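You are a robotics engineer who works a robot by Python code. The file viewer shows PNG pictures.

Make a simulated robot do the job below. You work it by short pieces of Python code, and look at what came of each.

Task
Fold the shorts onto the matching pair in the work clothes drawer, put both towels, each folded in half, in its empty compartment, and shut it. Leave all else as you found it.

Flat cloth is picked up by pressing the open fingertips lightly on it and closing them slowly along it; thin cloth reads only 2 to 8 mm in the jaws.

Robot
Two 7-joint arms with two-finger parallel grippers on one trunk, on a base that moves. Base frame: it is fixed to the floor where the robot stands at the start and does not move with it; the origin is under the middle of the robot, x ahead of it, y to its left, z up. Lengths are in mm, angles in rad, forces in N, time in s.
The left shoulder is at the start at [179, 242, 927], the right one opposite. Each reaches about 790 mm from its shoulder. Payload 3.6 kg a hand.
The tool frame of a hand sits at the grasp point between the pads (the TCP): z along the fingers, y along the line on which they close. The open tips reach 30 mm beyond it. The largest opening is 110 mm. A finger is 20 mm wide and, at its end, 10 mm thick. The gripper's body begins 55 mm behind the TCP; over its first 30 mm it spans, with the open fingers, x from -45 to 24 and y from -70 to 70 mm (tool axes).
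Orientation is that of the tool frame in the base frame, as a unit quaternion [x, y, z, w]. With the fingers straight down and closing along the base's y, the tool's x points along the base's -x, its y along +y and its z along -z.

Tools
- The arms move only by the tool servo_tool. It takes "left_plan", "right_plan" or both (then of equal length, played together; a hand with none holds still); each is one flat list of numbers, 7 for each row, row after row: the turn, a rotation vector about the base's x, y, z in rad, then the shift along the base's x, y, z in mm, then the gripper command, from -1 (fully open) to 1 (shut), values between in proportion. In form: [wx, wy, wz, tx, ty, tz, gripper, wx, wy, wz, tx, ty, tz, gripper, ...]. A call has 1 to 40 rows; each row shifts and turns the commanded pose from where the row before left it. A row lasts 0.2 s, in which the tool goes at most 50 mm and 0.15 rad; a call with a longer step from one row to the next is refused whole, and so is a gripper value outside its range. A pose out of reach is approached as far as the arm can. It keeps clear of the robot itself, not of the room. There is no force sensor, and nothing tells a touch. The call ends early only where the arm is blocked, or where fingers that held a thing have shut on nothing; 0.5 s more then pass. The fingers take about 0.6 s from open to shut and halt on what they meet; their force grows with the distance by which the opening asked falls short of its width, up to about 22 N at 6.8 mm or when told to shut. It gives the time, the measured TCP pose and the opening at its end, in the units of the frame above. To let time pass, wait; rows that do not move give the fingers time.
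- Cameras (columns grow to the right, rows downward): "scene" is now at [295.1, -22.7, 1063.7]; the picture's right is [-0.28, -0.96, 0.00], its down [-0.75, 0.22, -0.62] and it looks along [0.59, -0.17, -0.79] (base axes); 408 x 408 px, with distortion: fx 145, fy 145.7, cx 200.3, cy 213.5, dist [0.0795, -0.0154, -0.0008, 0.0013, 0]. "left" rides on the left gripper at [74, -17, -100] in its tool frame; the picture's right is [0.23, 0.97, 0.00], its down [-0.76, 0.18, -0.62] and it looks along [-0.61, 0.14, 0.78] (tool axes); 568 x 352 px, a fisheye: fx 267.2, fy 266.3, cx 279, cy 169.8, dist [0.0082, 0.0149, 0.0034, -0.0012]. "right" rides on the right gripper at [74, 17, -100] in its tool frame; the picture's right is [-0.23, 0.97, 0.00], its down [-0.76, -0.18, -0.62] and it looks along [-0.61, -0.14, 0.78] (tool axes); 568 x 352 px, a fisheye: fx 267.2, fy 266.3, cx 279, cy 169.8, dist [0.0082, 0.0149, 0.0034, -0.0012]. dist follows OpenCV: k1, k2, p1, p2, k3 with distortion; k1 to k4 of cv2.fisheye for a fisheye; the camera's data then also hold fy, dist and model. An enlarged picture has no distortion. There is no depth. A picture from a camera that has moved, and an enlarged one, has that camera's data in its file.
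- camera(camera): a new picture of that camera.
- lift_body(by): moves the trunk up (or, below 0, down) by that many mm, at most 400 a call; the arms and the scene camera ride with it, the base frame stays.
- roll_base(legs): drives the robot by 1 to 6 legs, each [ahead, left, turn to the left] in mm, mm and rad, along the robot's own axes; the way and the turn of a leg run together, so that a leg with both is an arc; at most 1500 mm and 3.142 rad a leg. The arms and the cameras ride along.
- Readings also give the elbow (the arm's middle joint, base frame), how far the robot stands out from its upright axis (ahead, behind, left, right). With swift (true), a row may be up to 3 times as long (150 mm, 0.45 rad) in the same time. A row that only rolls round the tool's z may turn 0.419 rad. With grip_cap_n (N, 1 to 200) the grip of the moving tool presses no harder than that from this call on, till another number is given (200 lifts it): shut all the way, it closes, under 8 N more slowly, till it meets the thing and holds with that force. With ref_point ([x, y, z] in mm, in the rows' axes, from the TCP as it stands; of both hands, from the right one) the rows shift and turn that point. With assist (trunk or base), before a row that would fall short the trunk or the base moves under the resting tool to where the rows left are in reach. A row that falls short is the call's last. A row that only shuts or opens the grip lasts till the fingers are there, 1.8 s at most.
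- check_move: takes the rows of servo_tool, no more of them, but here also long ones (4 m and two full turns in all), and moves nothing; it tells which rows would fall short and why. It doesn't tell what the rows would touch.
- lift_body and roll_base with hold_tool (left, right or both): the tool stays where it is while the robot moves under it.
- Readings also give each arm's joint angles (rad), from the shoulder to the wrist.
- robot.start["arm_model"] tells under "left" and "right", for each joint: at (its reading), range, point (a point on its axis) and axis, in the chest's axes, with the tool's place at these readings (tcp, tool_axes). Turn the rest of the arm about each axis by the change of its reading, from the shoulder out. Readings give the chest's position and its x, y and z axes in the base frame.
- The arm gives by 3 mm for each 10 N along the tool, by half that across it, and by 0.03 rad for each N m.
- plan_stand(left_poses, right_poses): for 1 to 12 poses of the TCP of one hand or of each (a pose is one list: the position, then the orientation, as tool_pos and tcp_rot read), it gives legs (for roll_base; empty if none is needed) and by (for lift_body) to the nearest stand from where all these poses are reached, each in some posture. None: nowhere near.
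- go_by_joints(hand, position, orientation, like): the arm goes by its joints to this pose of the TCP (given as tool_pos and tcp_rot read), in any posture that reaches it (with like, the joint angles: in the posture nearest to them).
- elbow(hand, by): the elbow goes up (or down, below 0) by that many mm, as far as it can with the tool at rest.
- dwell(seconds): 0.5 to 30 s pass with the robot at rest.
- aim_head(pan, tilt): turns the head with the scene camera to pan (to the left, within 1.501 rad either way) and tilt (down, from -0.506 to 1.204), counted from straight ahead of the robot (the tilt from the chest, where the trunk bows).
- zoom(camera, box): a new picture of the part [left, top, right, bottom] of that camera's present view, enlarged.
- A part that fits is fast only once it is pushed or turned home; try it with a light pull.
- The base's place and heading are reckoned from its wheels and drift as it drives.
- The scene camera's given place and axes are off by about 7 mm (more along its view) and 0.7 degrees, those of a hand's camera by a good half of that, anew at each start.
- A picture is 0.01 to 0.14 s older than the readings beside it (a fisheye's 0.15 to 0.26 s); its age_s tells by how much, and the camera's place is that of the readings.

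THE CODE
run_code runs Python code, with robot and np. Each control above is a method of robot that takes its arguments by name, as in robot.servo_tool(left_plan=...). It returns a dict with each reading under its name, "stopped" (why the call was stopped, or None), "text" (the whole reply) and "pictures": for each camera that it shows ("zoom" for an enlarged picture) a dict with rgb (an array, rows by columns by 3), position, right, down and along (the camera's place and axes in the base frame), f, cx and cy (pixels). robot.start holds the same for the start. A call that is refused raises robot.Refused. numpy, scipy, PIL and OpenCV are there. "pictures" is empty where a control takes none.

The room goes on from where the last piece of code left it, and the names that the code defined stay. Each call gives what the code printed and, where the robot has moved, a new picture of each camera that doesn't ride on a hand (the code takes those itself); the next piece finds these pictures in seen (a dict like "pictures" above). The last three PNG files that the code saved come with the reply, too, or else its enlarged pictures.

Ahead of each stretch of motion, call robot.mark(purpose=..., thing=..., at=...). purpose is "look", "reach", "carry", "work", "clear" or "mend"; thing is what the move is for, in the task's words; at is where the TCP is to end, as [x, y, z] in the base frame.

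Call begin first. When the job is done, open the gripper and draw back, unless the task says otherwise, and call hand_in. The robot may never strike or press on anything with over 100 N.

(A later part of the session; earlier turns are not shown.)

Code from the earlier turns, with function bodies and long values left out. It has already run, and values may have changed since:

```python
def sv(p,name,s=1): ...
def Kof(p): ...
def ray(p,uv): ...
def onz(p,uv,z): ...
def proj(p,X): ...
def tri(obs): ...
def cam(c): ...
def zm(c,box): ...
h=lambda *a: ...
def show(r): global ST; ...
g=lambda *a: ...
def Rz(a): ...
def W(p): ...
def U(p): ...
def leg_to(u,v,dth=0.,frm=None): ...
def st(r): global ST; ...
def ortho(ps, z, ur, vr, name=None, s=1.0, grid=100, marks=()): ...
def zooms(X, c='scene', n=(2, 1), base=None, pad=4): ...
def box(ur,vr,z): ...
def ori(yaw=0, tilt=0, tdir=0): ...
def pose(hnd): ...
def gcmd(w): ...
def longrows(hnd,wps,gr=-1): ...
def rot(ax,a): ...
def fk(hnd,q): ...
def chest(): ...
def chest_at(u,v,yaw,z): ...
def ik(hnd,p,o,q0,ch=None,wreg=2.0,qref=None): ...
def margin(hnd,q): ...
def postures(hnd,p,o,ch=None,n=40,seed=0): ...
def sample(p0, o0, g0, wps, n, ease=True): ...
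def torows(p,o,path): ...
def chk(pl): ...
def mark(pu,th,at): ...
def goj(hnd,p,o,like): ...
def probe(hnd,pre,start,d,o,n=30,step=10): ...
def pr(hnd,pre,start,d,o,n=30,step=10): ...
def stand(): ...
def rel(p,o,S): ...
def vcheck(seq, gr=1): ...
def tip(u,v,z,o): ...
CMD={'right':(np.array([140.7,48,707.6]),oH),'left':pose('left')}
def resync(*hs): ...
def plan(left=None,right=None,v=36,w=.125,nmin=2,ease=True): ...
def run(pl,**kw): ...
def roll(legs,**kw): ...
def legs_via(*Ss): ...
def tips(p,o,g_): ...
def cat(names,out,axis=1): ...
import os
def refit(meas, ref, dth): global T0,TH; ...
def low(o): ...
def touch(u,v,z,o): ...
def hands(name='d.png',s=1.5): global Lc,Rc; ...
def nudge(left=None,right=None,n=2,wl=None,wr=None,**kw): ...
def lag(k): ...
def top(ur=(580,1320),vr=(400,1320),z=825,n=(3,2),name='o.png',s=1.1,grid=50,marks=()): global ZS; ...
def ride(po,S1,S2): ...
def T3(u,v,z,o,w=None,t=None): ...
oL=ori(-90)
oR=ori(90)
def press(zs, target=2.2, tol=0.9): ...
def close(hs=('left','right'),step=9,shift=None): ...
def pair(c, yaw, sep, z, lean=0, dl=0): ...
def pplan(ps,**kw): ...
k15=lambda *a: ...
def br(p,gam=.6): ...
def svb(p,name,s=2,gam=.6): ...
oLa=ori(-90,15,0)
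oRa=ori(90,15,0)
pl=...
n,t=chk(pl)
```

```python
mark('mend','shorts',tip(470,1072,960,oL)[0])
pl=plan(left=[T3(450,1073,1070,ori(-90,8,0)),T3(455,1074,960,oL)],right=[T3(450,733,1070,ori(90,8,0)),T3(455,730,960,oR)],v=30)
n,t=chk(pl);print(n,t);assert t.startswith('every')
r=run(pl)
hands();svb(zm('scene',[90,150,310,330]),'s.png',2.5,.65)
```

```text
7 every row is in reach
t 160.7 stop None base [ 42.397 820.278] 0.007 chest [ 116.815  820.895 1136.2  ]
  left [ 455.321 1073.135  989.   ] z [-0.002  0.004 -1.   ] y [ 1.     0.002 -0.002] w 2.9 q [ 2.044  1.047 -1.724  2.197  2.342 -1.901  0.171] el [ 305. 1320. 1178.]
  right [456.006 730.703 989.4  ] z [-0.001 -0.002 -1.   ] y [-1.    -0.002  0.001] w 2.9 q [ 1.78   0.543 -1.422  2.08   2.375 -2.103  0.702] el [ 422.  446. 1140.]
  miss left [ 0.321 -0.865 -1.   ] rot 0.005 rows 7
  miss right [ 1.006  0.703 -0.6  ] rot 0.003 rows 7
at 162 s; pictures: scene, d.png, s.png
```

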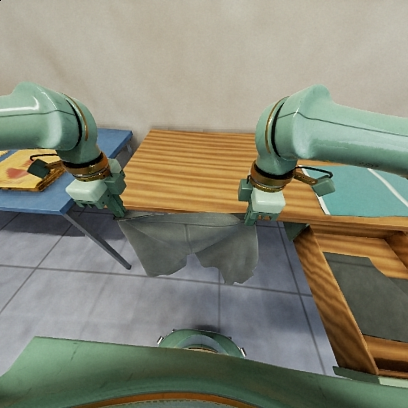

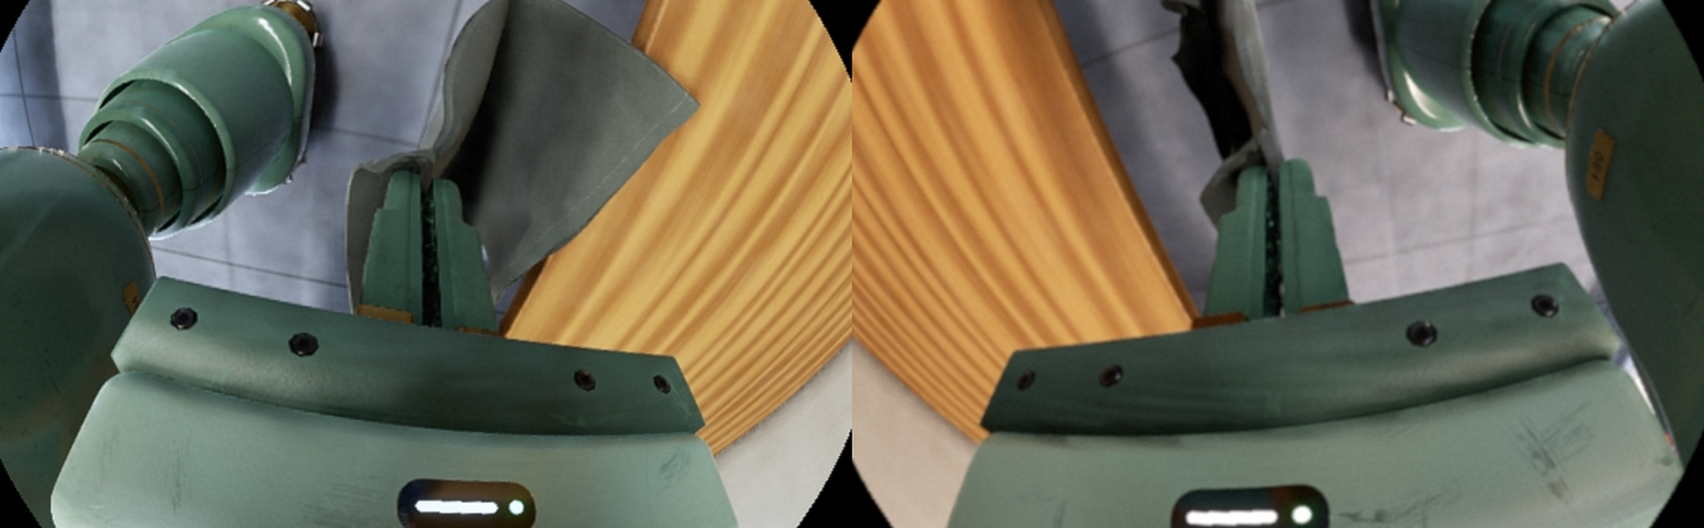

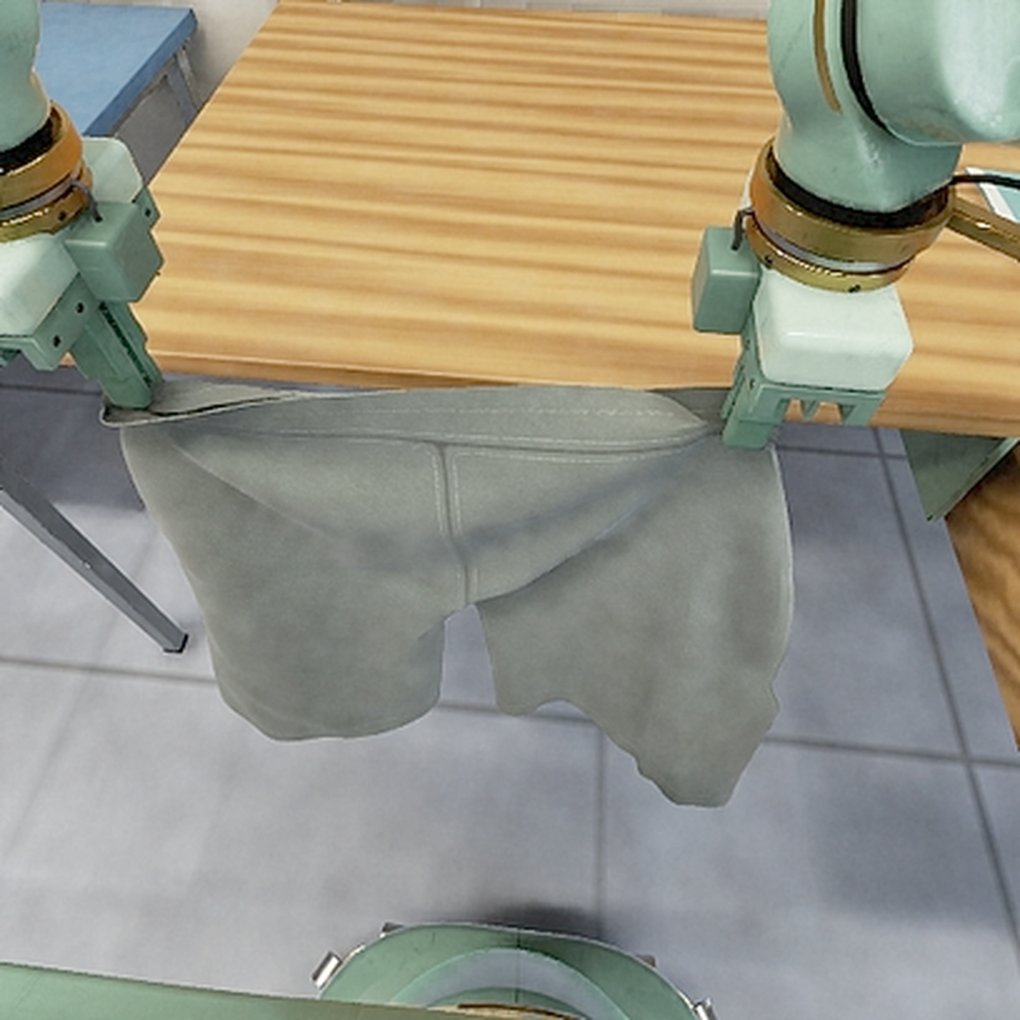

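```python
print(U(onz(Lc,[k15(698,103),k15(636,48),k15(548,255),k15(500,300)],822)))
svb(zm('left',[260,0,500,230]),'b.png',1.8,.6)
svb(zm('scene',[100,190,200,290]),'a.png',1.8,.6)
```

```text
[[ 662.179 1137.803  822.   ]
 [ 590.434 1154.224  822.   ]
 [ 596.969  967.581  822.   ]
 [ 574.257  906.064  822.   ]]
at 165 s; pictures: b.png, a.png
```

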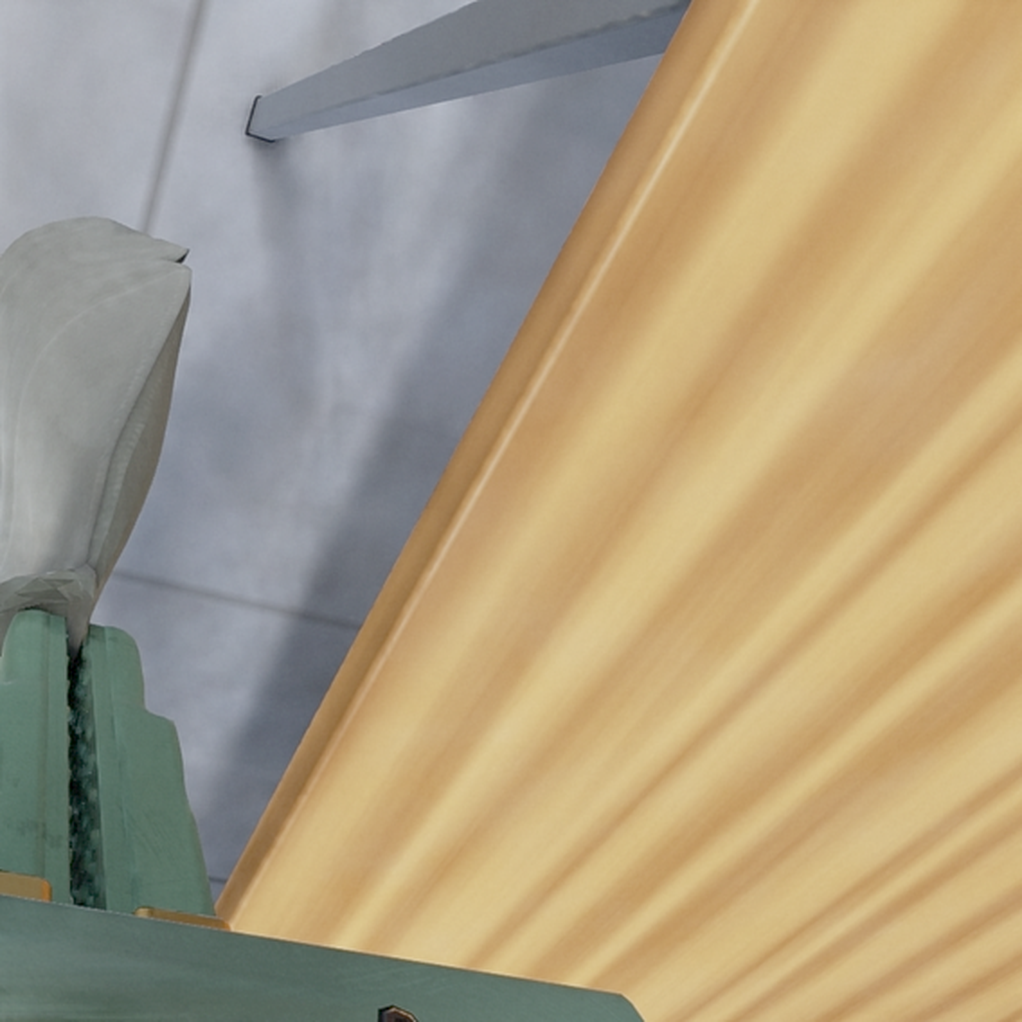

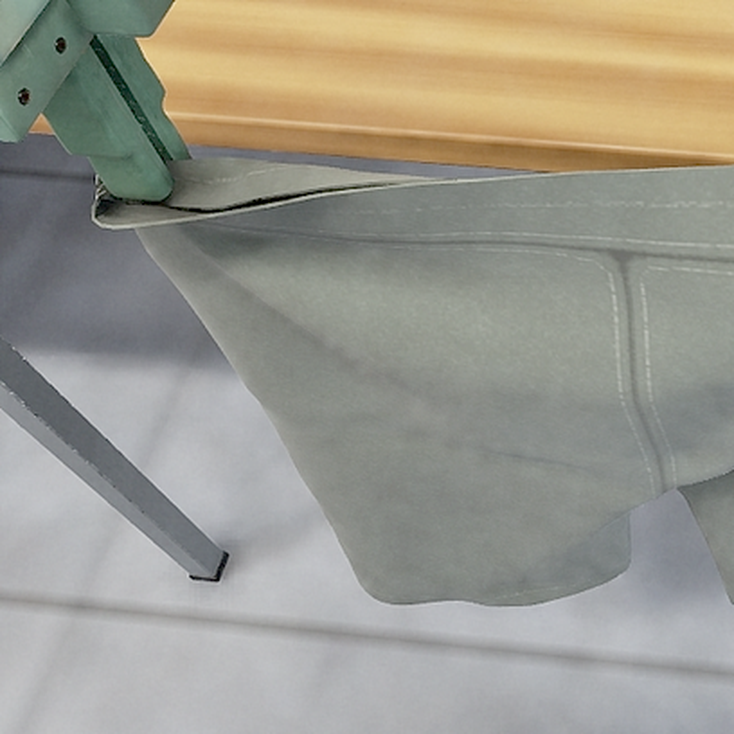

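```python
hands();svb(zm('scene',[90,170,290,330]),'s.png',2.5,.65)
```

```text
at 169 s; pictures: d.png, s.png
```

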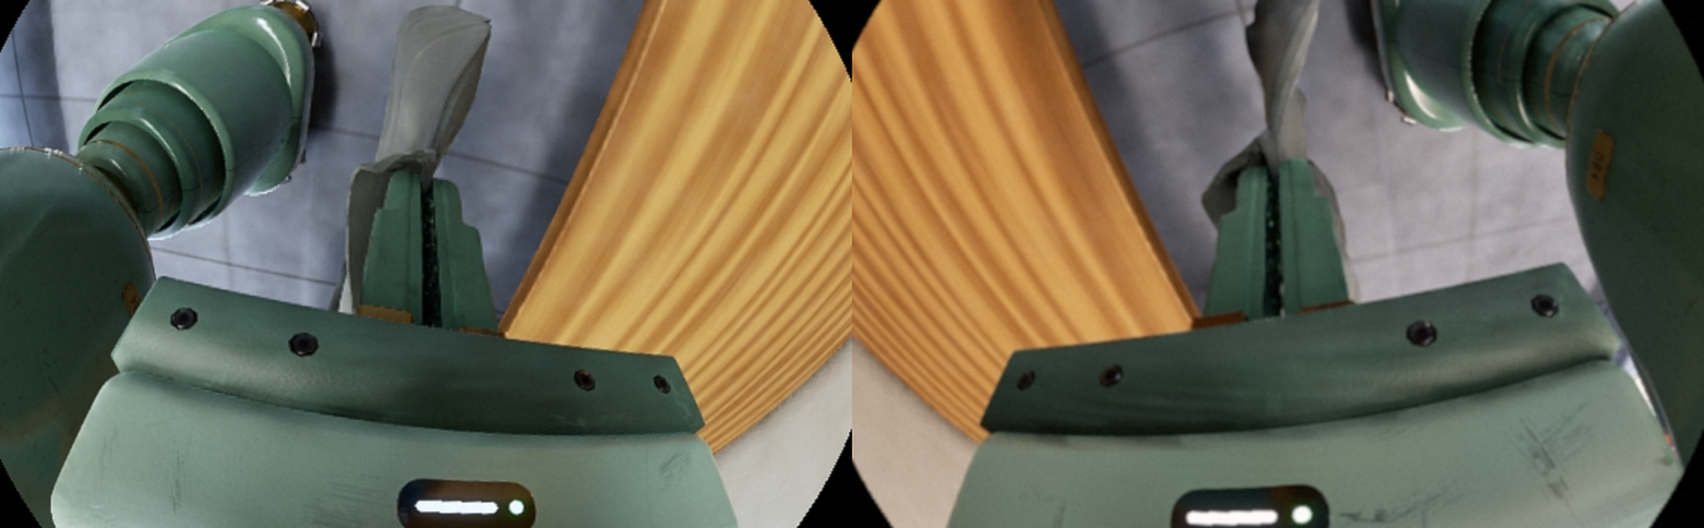

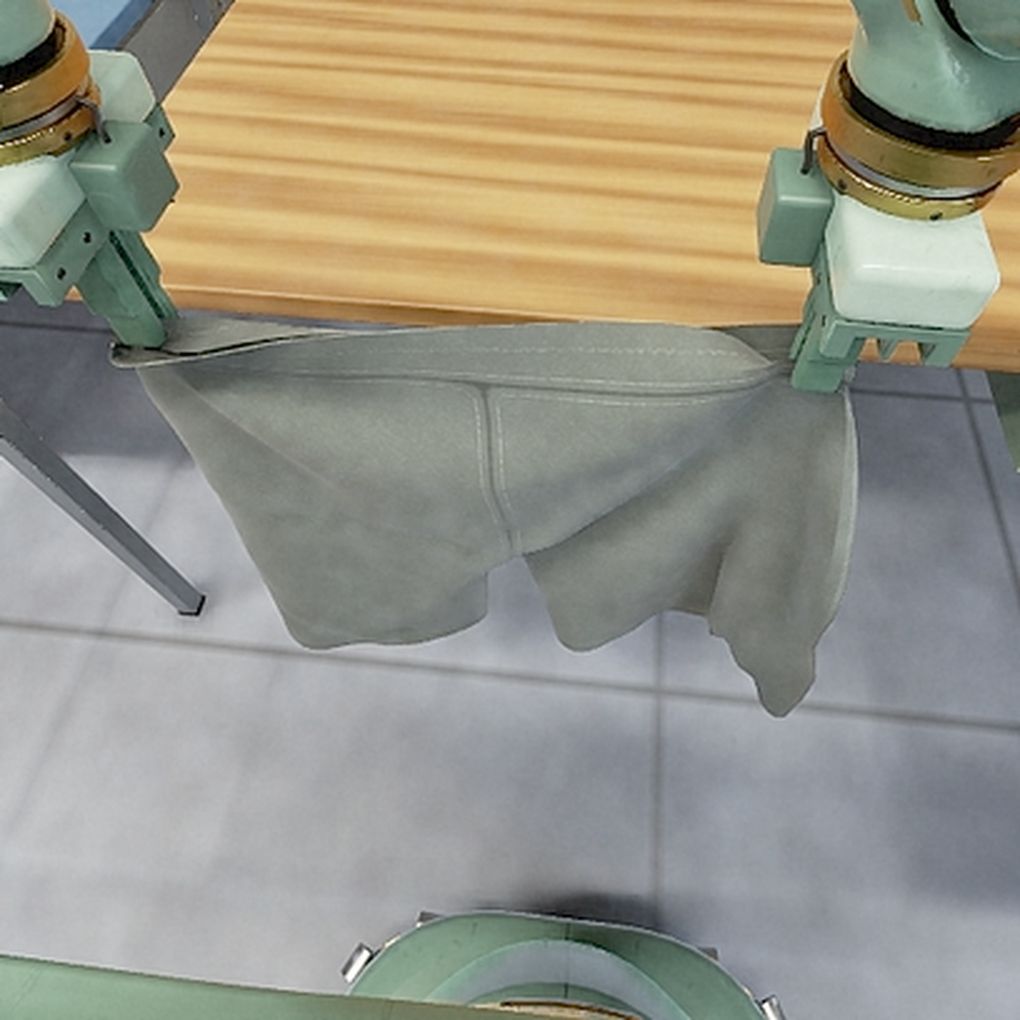

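```python
mark('mend','shorts',tip(1105,1075,835,oL)[0])
pl=plan(left=[T3(560,1076,875,oL),T3(665,1076,850,oL)],right=[T3(560,727,872,oR),T3(665,727,846,oR)],v=26)
n,t=chk(pl);print(n,t);assert t.startswith('every')
r=run(pl)
r=roll(legs_via((435,820,0)))
hands();_=top(ur=(560,1320),vr=(350,1320),s=1.1)
```

```text
10 every row is in reach
t 172.0 stop None base [ 42.397 820.278] 0.007 chest [ 116.621  820.849 1136.1  ]
  left [ 665.262 1075.179  879.3  ] z [-0.006 -0.001 -1.   ] y [ 1.     0.005 -0.006] w 2.9 q [ 1.677  0.559 -1.62   1.141  2.082 -1.749 -0.452] el [ 410. 1207. 1105.]
  right [665.101 727.71  875.3  ] z [-0.003 -0.    -1.   ] y [-1.    -0.003  0.003] w 2.9 q [ 1.485  0.206 -1.244  1.028  1.871 -2.023 -0.126] el [ 440.  545. 1055.]
  miss left [ 0.262 -0.821 -0.7  ] rot 0.008 rows 10
  miss right [ 0.101  0.71  -0.7  ] rot 0.004 rows 10
t 179.1 stop None base [449.177 821.113] 0.019 chest [ 517.318  822.175 1136.2  ]
  left [1065.421 1078.741  880.2  ] z [-0.003 -0.    -1.   ] y [ 1.     0.008 -0.003] w 2.9 q [ 1.677  0.559 -1.618  1.141  2.08  -1.749 -0.452] el [ 809. 1209. 1106.]
  right [1066.346  730.608  875.8  ] z [ 0.  0. -1.] y [-1.    -0.005  0.   ] w 2.9 q [ 1.485  0.206 -1.244  1.03   1.869 -2.023 -0.126] el [ 842.  548. 1055.]
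at 179 s; pictures: scene, d.png, o.png
```

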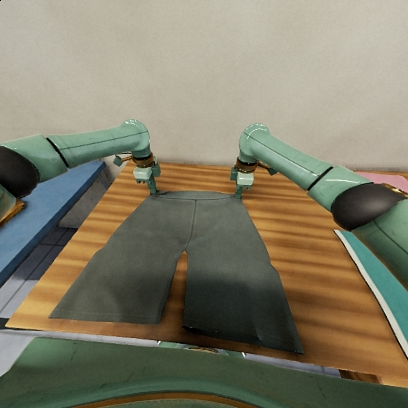

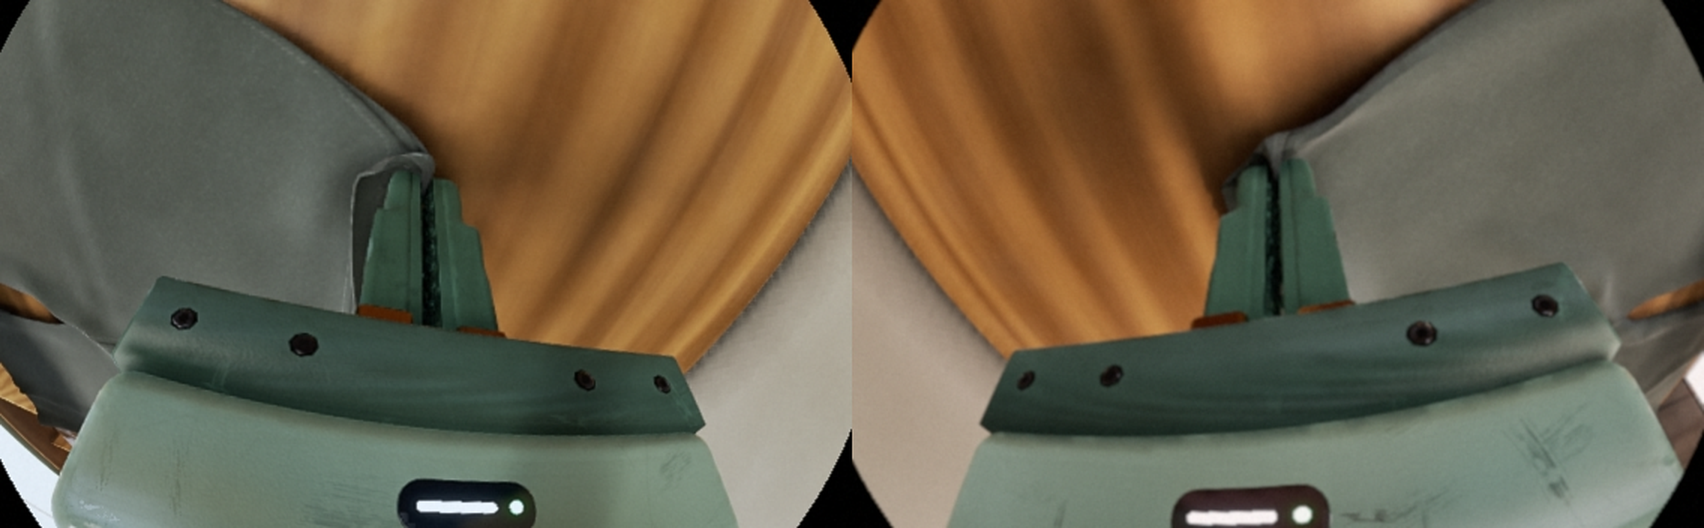

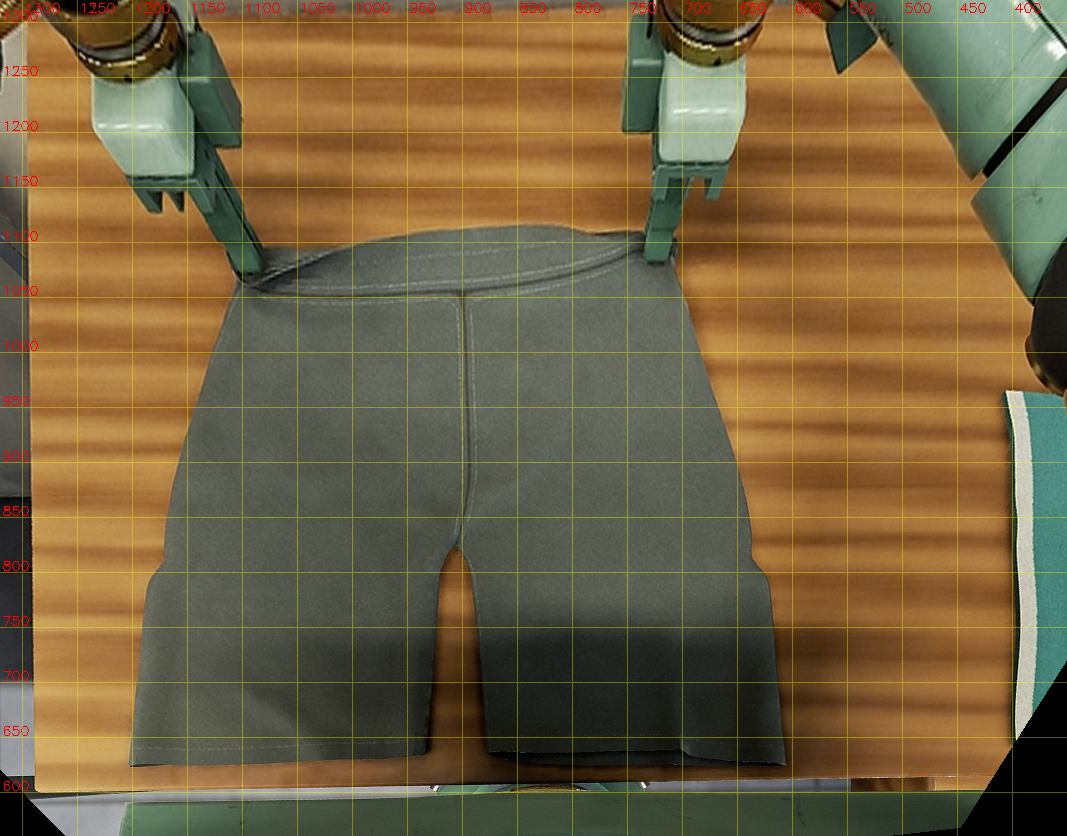

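```python
oL5=ori(-90,6,0);oR5=ori(90,6,0)
pl=plan(left=[T3(1095,1079,842,oL5),T3(1112,1079,832,oL5),T3(1118,1080,834,oL5,50,2.5),T3(1120,1082,880,oL5,50)],right=[T3(1095,730,838,oR5),T3(1110,730,828,oR5),T3(1116,729,830,oR5,50,2.5),T3(1112,722,880,oR5,50)],v=16)
n,t=chk(pl);print(n,t);assert t.startswith('every')
r=run(pl)
hands();_=top(ur=(560,1320),vr=(350,1320),s=1.1)
```

```text
10 every row is in reach
t 181.5 stop None base [449.177 821.113] 0.019 chest [ 517.73   822.171 1136.2  ]
  left [1116.925 1082.693  909.1  ] z [ 0.101 -0.004 -0.995] y [0.995 0.002 0.101] w 49.6 q [ 1.695  0.45  -1.534  0.901  2.005 -1.73  -0.6  ] el [ 824. 1178. 1112.]
  right [1109.271  721.903  909.6  ] z [ 0.108  0.001 -0.994] y [-0.994 -0.    -0.108] w 50.2 q [ 1.548  0.161 -1.185  0.89   1.756 -1.965 -0.257] el [ 848.  562. 1075.]
  miss left [ 0.061  0.693 -0.736] rot 0.005 rows 10
  miss right [ 0.407 -0.097 -0.236] rot 0.004 rows 10
at 181 s; pictures: scene, d.png, o.png
```

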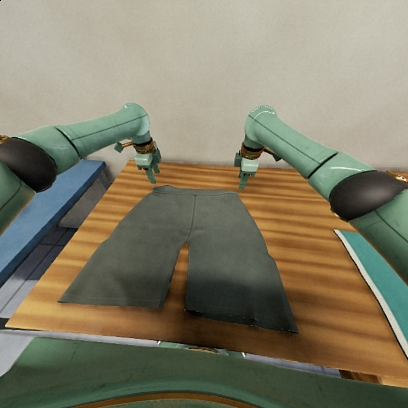

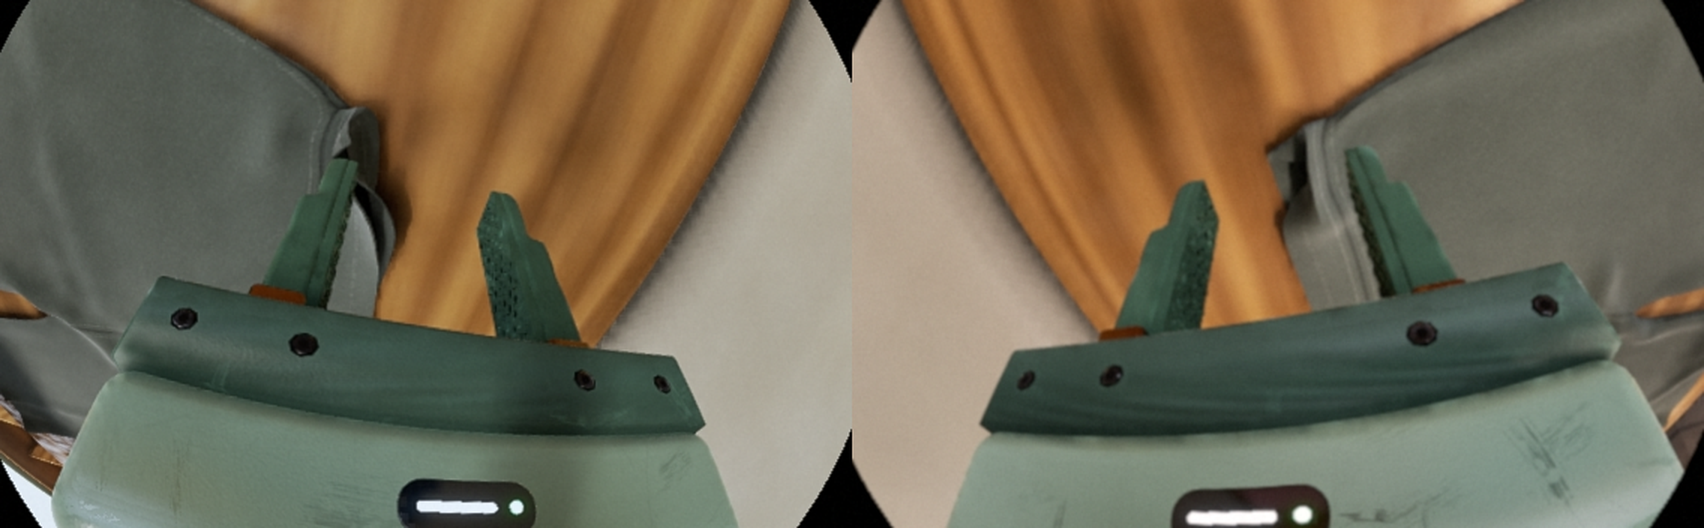

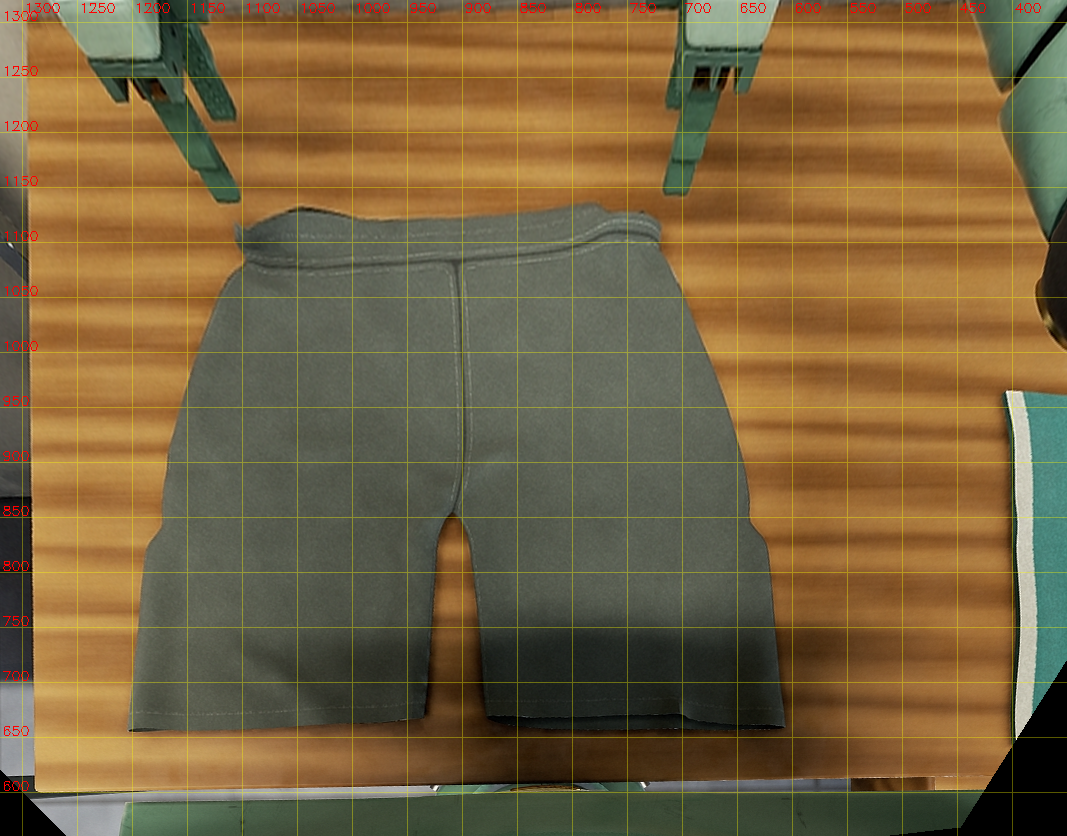

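```python
refit((965,406),(957,400),.012);S0_=stand();print(S0_)
Sa=(372,925,12);Sb=(372,640,12)
oN=ori(180);oF=ori(0,33,0)
hL=rel(*tip(700,1150,900,oN),Sa);hR=rel(*tip(1045,1040,900,oF),Sa)
pl0=plan(left=[T3(950,1060,905,ori(-130)),hL+(50,)],right=[T3(1110,780,905,ori(45,18,0)),hR+(50,)],v=40)
print(chk(pl0))
pa=pl0[1];home=[(S0_,pa['left'][i][:2],pa['right'][i][:2]) for i in list(range(3,len(pa['left']),4))+[-1]]
oNl=ori(180,8,-90)
seq=home+[(Sa,tip(690,1158,825,oN),tip(1065,1067,828,oF)),(Sa,tip(693,1110,970,oN),tip(1063,1055,880,oF)),(Sa,tip(698,1035,1040,oN),tip(1060,1042,905,oF)),(Sb,tip(695,810,1010,oN),tip(1062,760,900,oF)),(Sb,tip(693,720,920,oN),tip(1065,760,870,oF)),(Sb,tip(692,664,838,oN),tip(1068,755,838,oF)),(Sb,tip(695,610,831,oN),tip(1068,700,835,oF)),(Sb,tip(700,552,831,oNl),tip(1068,645,835,oF))]
print(len(home),vcheck(seq))
```

```text
(np.float64(446.1956778668256), np.float64(821.2726439219387), np.float64(0.40107045659157664))
(15, 'every row is in reach')
4 every row is in reach
at 181 s; pictures: scene
```

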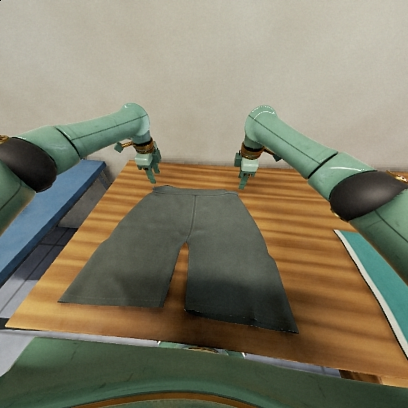

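```python
mark('reach','shorts',tip(690,1158,825,oN)[0])
r=run(pl0)
r=roll(legs_via(Sa))
r=st(robot.aim_head(pan=-0.2,tilt=1.0))
hands();_=top(ur=(560,1320),vr=(350,1320),s=1.1)
ortho(Lc,823,(600,850),(1000,1300),'a.png',s=2,grid=50);ortho(Rc,823,(950,1250),(850,1200),'b.png',s=2,grid=50);cat(['a.png','b.png'],'c.png');os.remove('a.png');os.remove('b.png')
```

```text
t 185.0 stop None base [446.196 821.273] 0.007 chest [ 514.486  821.344 1136.7  ]
  left [812.969 975.19  929.6  ] z [-0.     0.002 -1.   ] y [-0.204 -0.979 -0.002] w 49.6 q [ 1.667  0.777 -1.511  2.321  2.155 -1.97  -1.161] el [ 774. 1261. 1110.]
  right [1113.135  801.117  925.   ] z [ 0.531 -0.111 -0.84 ] y [ 0.2    0.98  -0.003] w 50.2 q [ 1.536  0.063 -1.34   1.131  1.278 -1.772  1.784] el [ 841.  589. 1068.]
  miss left [ 0.233 -0.54  -0.4  ] rot 0.003 rows 15
  miss right [ 0.566 -0.779 -0.16 ] rot 0.004 rows 15
t 186.5 stop None base [366.065 926.297] 0.21 chest [ 439.72   939.283 1136.8  ]
  left [ 700.169 1151.129  930.   ] z [-0.     0.002 -1.   ] y [ 0.002 -1.    -0.002] w 49.6 q [ 1.669  0.778 -1.511  2.323  2.157 -1.97  -1.159] el [ 603. 1424. 1110.]
  right [1029.959 1041.958  924.7  ] z [ 0.541  0.001 -0.841] y [-0.006  1.    -0.003] w 50.2 q [ 1.538  0.061 -1.34   1.131  1.278 -1.772  1.784] el [ 805.  780. 1068.]
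t 187.7 stop None base [366.304 926.146] 0.21 chest [ 439.152  939.974 1136.7  ]
  left [ 699.916 1151.789  930.   ] z [ 0.  0. -1.] y [ 0.002 -1.     0.   ] w 49.6 q [ 1.669  0.778 -1.511  2.323  2.157 -1.97  -1.159] el [ 603. 1424. 1111.]
  right [1029.413 1042.552  925.1  ] z [ 0.541  0.001 -0.841] y [-0.006  1.    -0.003] w 50.2 q [ 1.536  0.061 -1.34   1.133  1.278 -1.772  1.782] el [ 805.  779. 1068.]
at 188 s; pictures: scene, d.png, o.png, c.png
```

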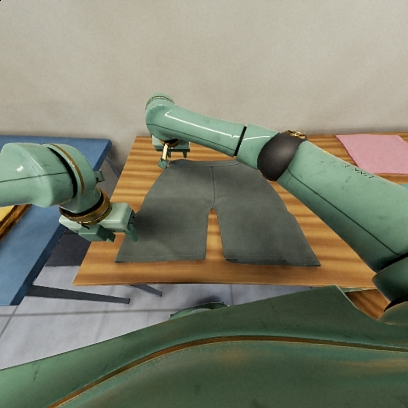

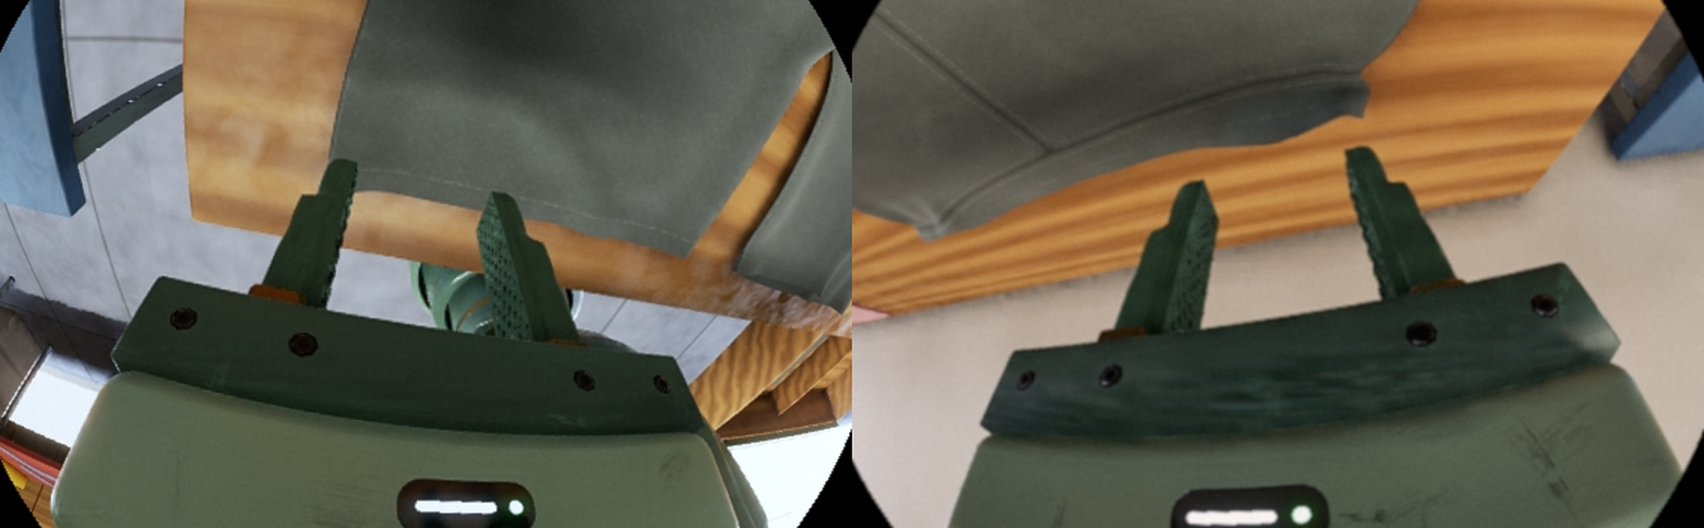

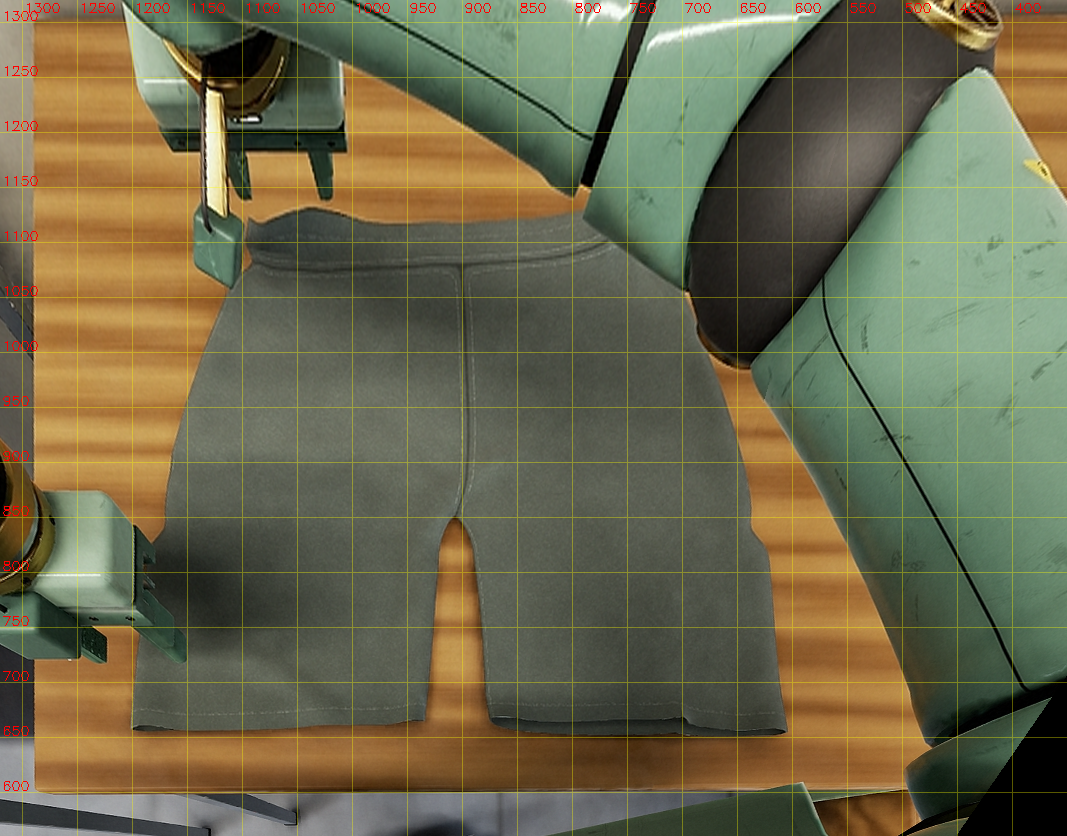

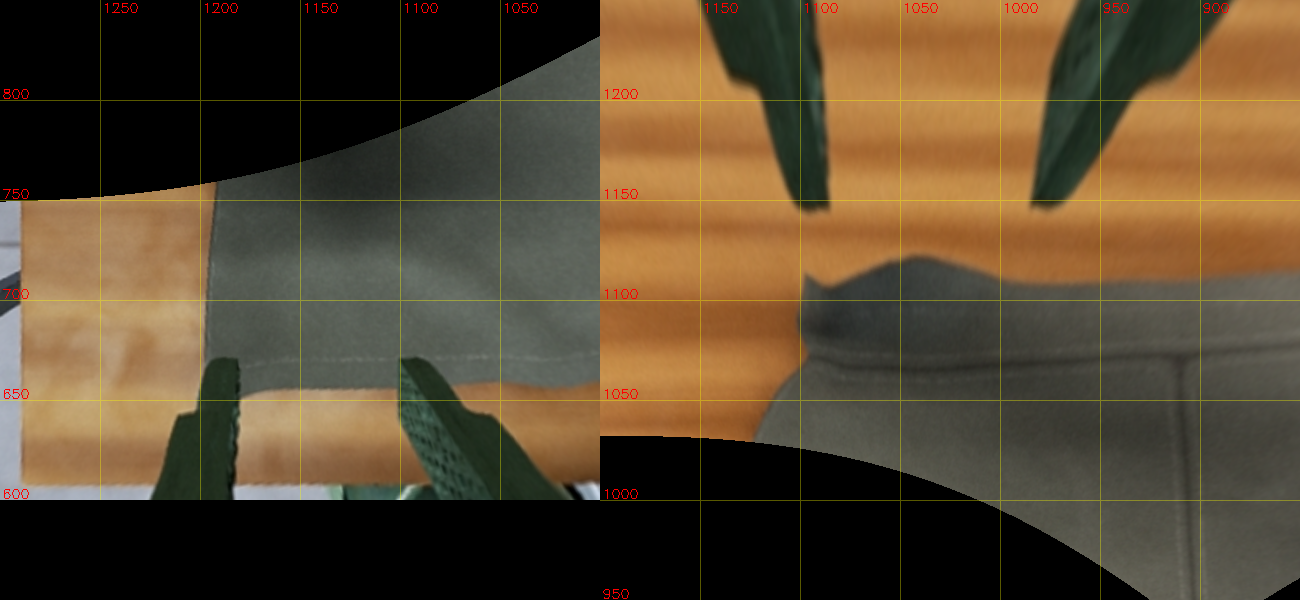

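```python
pl=plan(left=[touch(688,1161,845,oN)+(50,3),touch(688,1161,822.5,oN)+(50,3)],right=[touch(1058,1065,843,oF)+(50,3),touch(1062,1065,818,oF)+(50,3)],v=25)
n,t=chk(pl);print(n,t);assert t.startswith('every')
r=run(pl)
press(('left','right'),target=2.0,tol=1.0)
mark('work','shorts',CMD['left'][0])
r=close()
hands();_=top(ur=(560,1320),vr=(350,1320),s=1.1)
```

```text
5 every row is in reach
t 188.9 stop None base [366.304 926.146] 0.21 chest [ 438.74   939.982 1137.1  ]
  left [ 687.523 1161.171  855.   ] z [ 0.  0. -1.] y [ 0.002 -1.     0.   ] w 49.6 q [ 1.438  0.822 -1.557  2.32   1.859 -1.894 -1.241] el [ 581. 1431. 1058.]
  right [1044.64  1065.303  849.6  ] z [ 0.547 -0.005 -0.837] y [ 0.003  1.    -0.004] w 50.2 q [ 1.449 -0.098 -1.393  0.791  1.093 -1.484  1.625] el [ 783.  826. 1042.]
  miss left [-0.477  0.171  2.5  ] rot 0.002 rows 5
  miss right [-1.021  0.303  0.993] rot 0.005 rows 5
t 189.4 stop None base [366.282 926.244] 0.21 chest [ 439.055  939.951 1136.9  ]
  left [ 687.403 1161.246  854.9  ] z [ 0.002 -0.002 -1.   ] y [ 0.002 -1.     0.002] w 49.6 q [ 1.436  0.826 -1.553  2.323  1.855 -1.89  -1.243] el [ 580. 1430. 1058.]
  right [1045.052 1065.294  849.3  ] z [ 0.547 -0.005 -0.837] y [ 0.003  1.    -0.004] w 50.2 q [ 1.45  -0.098 -1.393  0.791  1.093 -1.482  1.623] el [ 783.  826. 1042.]
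  miss right [-0.609  0.294  1.7  ] rot 0.005 rows 1
{'left': array([-0.597,  0.246,  2.4  ]), 'right': array([-0.609,  0.294,  1.7  ])}
t 197.2 stop None base [366.282 926.244] 0.21 chest [ 438.762  939.885 1136.9  ]
  left [ 687.239 1161.516  856.6  ] z [ 0.006 -0.001 -1.   ] y [-0.    -1.     0.001] w 9.9 q [ 1.44   0.826 -1.553  2.328  1.855 -1.892 -1.243] el [ 581. 1431. 1059.]
  right [1044.476 1065.573  848.5  ] z [ 0.548 -0.004 -0.836] y [ 0.003  1.    -0.003] w 7.8 q [ 1.447 -0.099 -1.393  0.791  1.087 -1.48   1.627] el [ 782.  826. 1041.]
{'left': array([-0.761,  0.516,  4.1  ]), 'right': array([-1.185,  0.573,  0.9  ])}
at 197 s; pictures: scene, d.png, o.png
```

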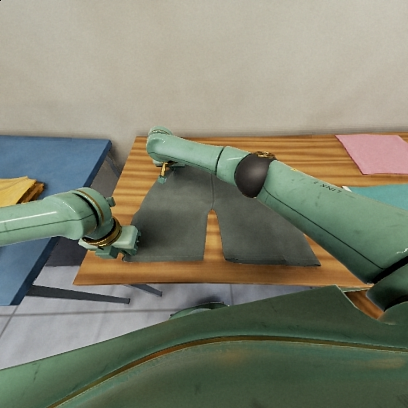

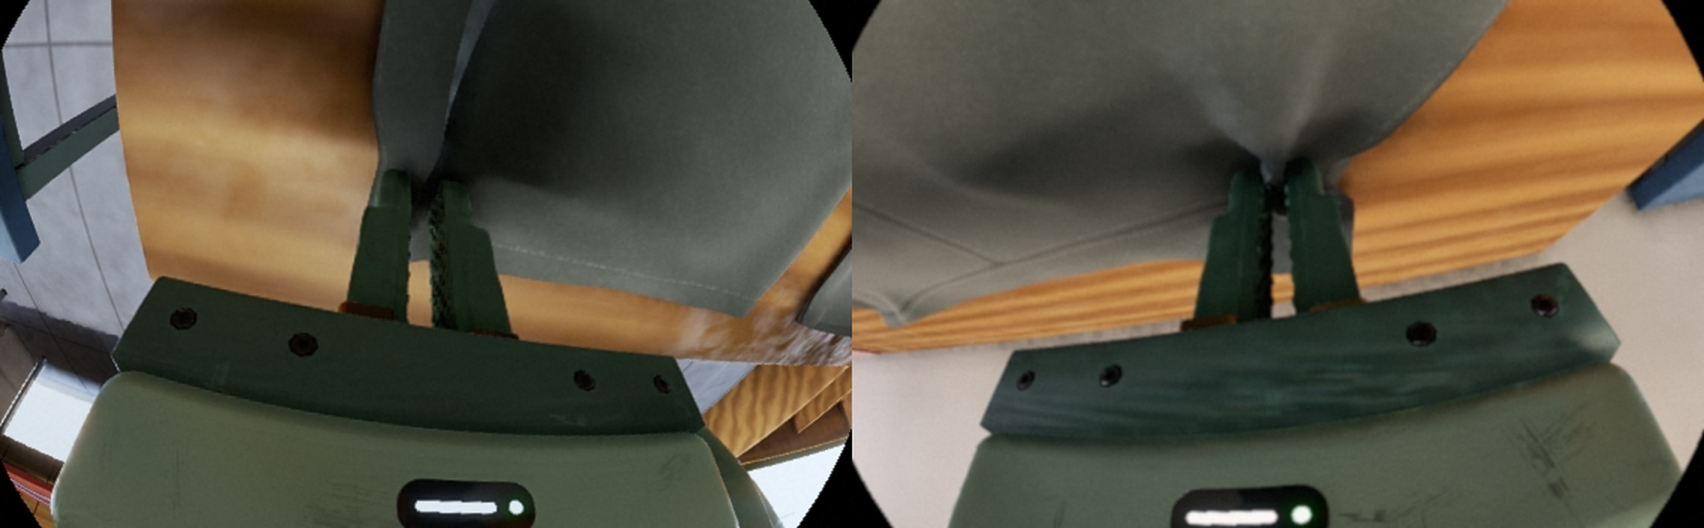

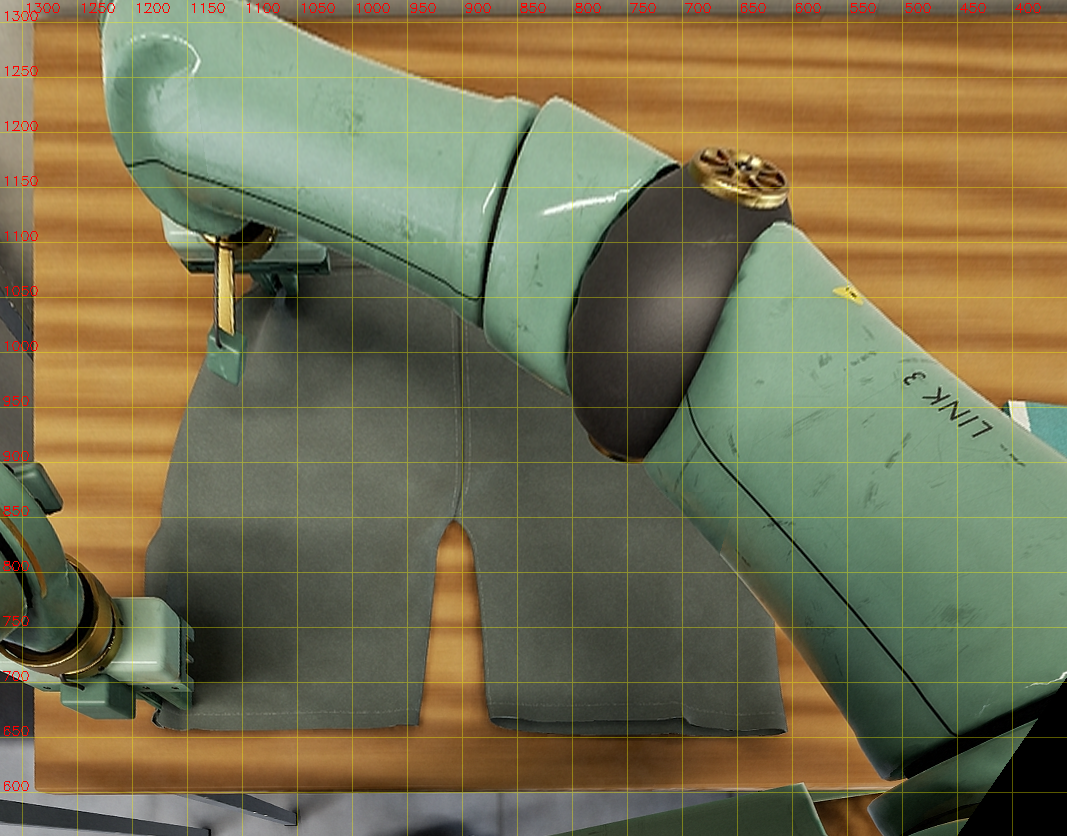

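```python
mark('work','shorts',tip(690,667,838,oN)[0])
pl=plan(left=[tip(689,1150,885,oN),tip(691,1110,972,oN),tip(696,1043,1040,oN)],right=[tip(1062,1061,845,oF),tip(1060,1052,872,oF),tip(1058,1040,897,oF)],v=26)
n,t=chk(pl);print(n,t);assert t.startswith('every')
r=run(pl)
assert ST['left_gripper_width']>2 and ST['right_gripper_width']>2
r=roll(legs_via((368,650,12)))
hands();_=top(ur=(560,1320),vr=(300,1200),s=1.1)
```

```text
10 every row is in reach
t 199.7 stop None base [366.282 926.244] 0.21 chest [ 439.303  940.213 1136.2  ]
  left [ 695.31  1043.255 1069.9  ] z [-0.002 -0.004 -1.   ] y [ 0.004 -1.     0.004] w 4.9 q [ 2.112  0.396 -1.447  2.129  2.621 -1.97  -0.939] el [ 662. 1330. 1237.]
  right [1041.258 1040.532  921.5  ] z [ 0.548 -0.004 -0.836] y [ 0.003  1.    -0.003] w 7.0 q [ 1.536  0.047 -1.335  1.072  1.25  -1.733  1.74 ] el [ 804.  784. 1067.]
  miss left [-0.69   0.255 -0.1  ] rot 0.006 rows 10
  miss right [-0.403  0.532 -0.66 ] rot 0.006 rows 10
t 202.3 stop None base [369.758 644.476] 0.209 chest [ 440.585  659.074 1136.3  ]
  left [ 696.197  762.949 1070.1  ] z [-0.002 -0.002 -1.   ] y [ 0.006 -1.     0.002] w 4.9 q [ 2.112  0.398 -1.447  2.129  2.621 -1.97  -0.939] el [ 663. 1050. 1236.]
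  right [1041.989  760.909  921.4  ] z [ 0.548 -0.004 -0.836] y [ 0.001  1.    -0.004] w 7.0 q [ 1.536  0.047 -1.335  1.072  1.25  -1.731  1.74 ] el [ 805.  504. 1067.]
at 203 s; pictures: scene, d.png, o.png
```

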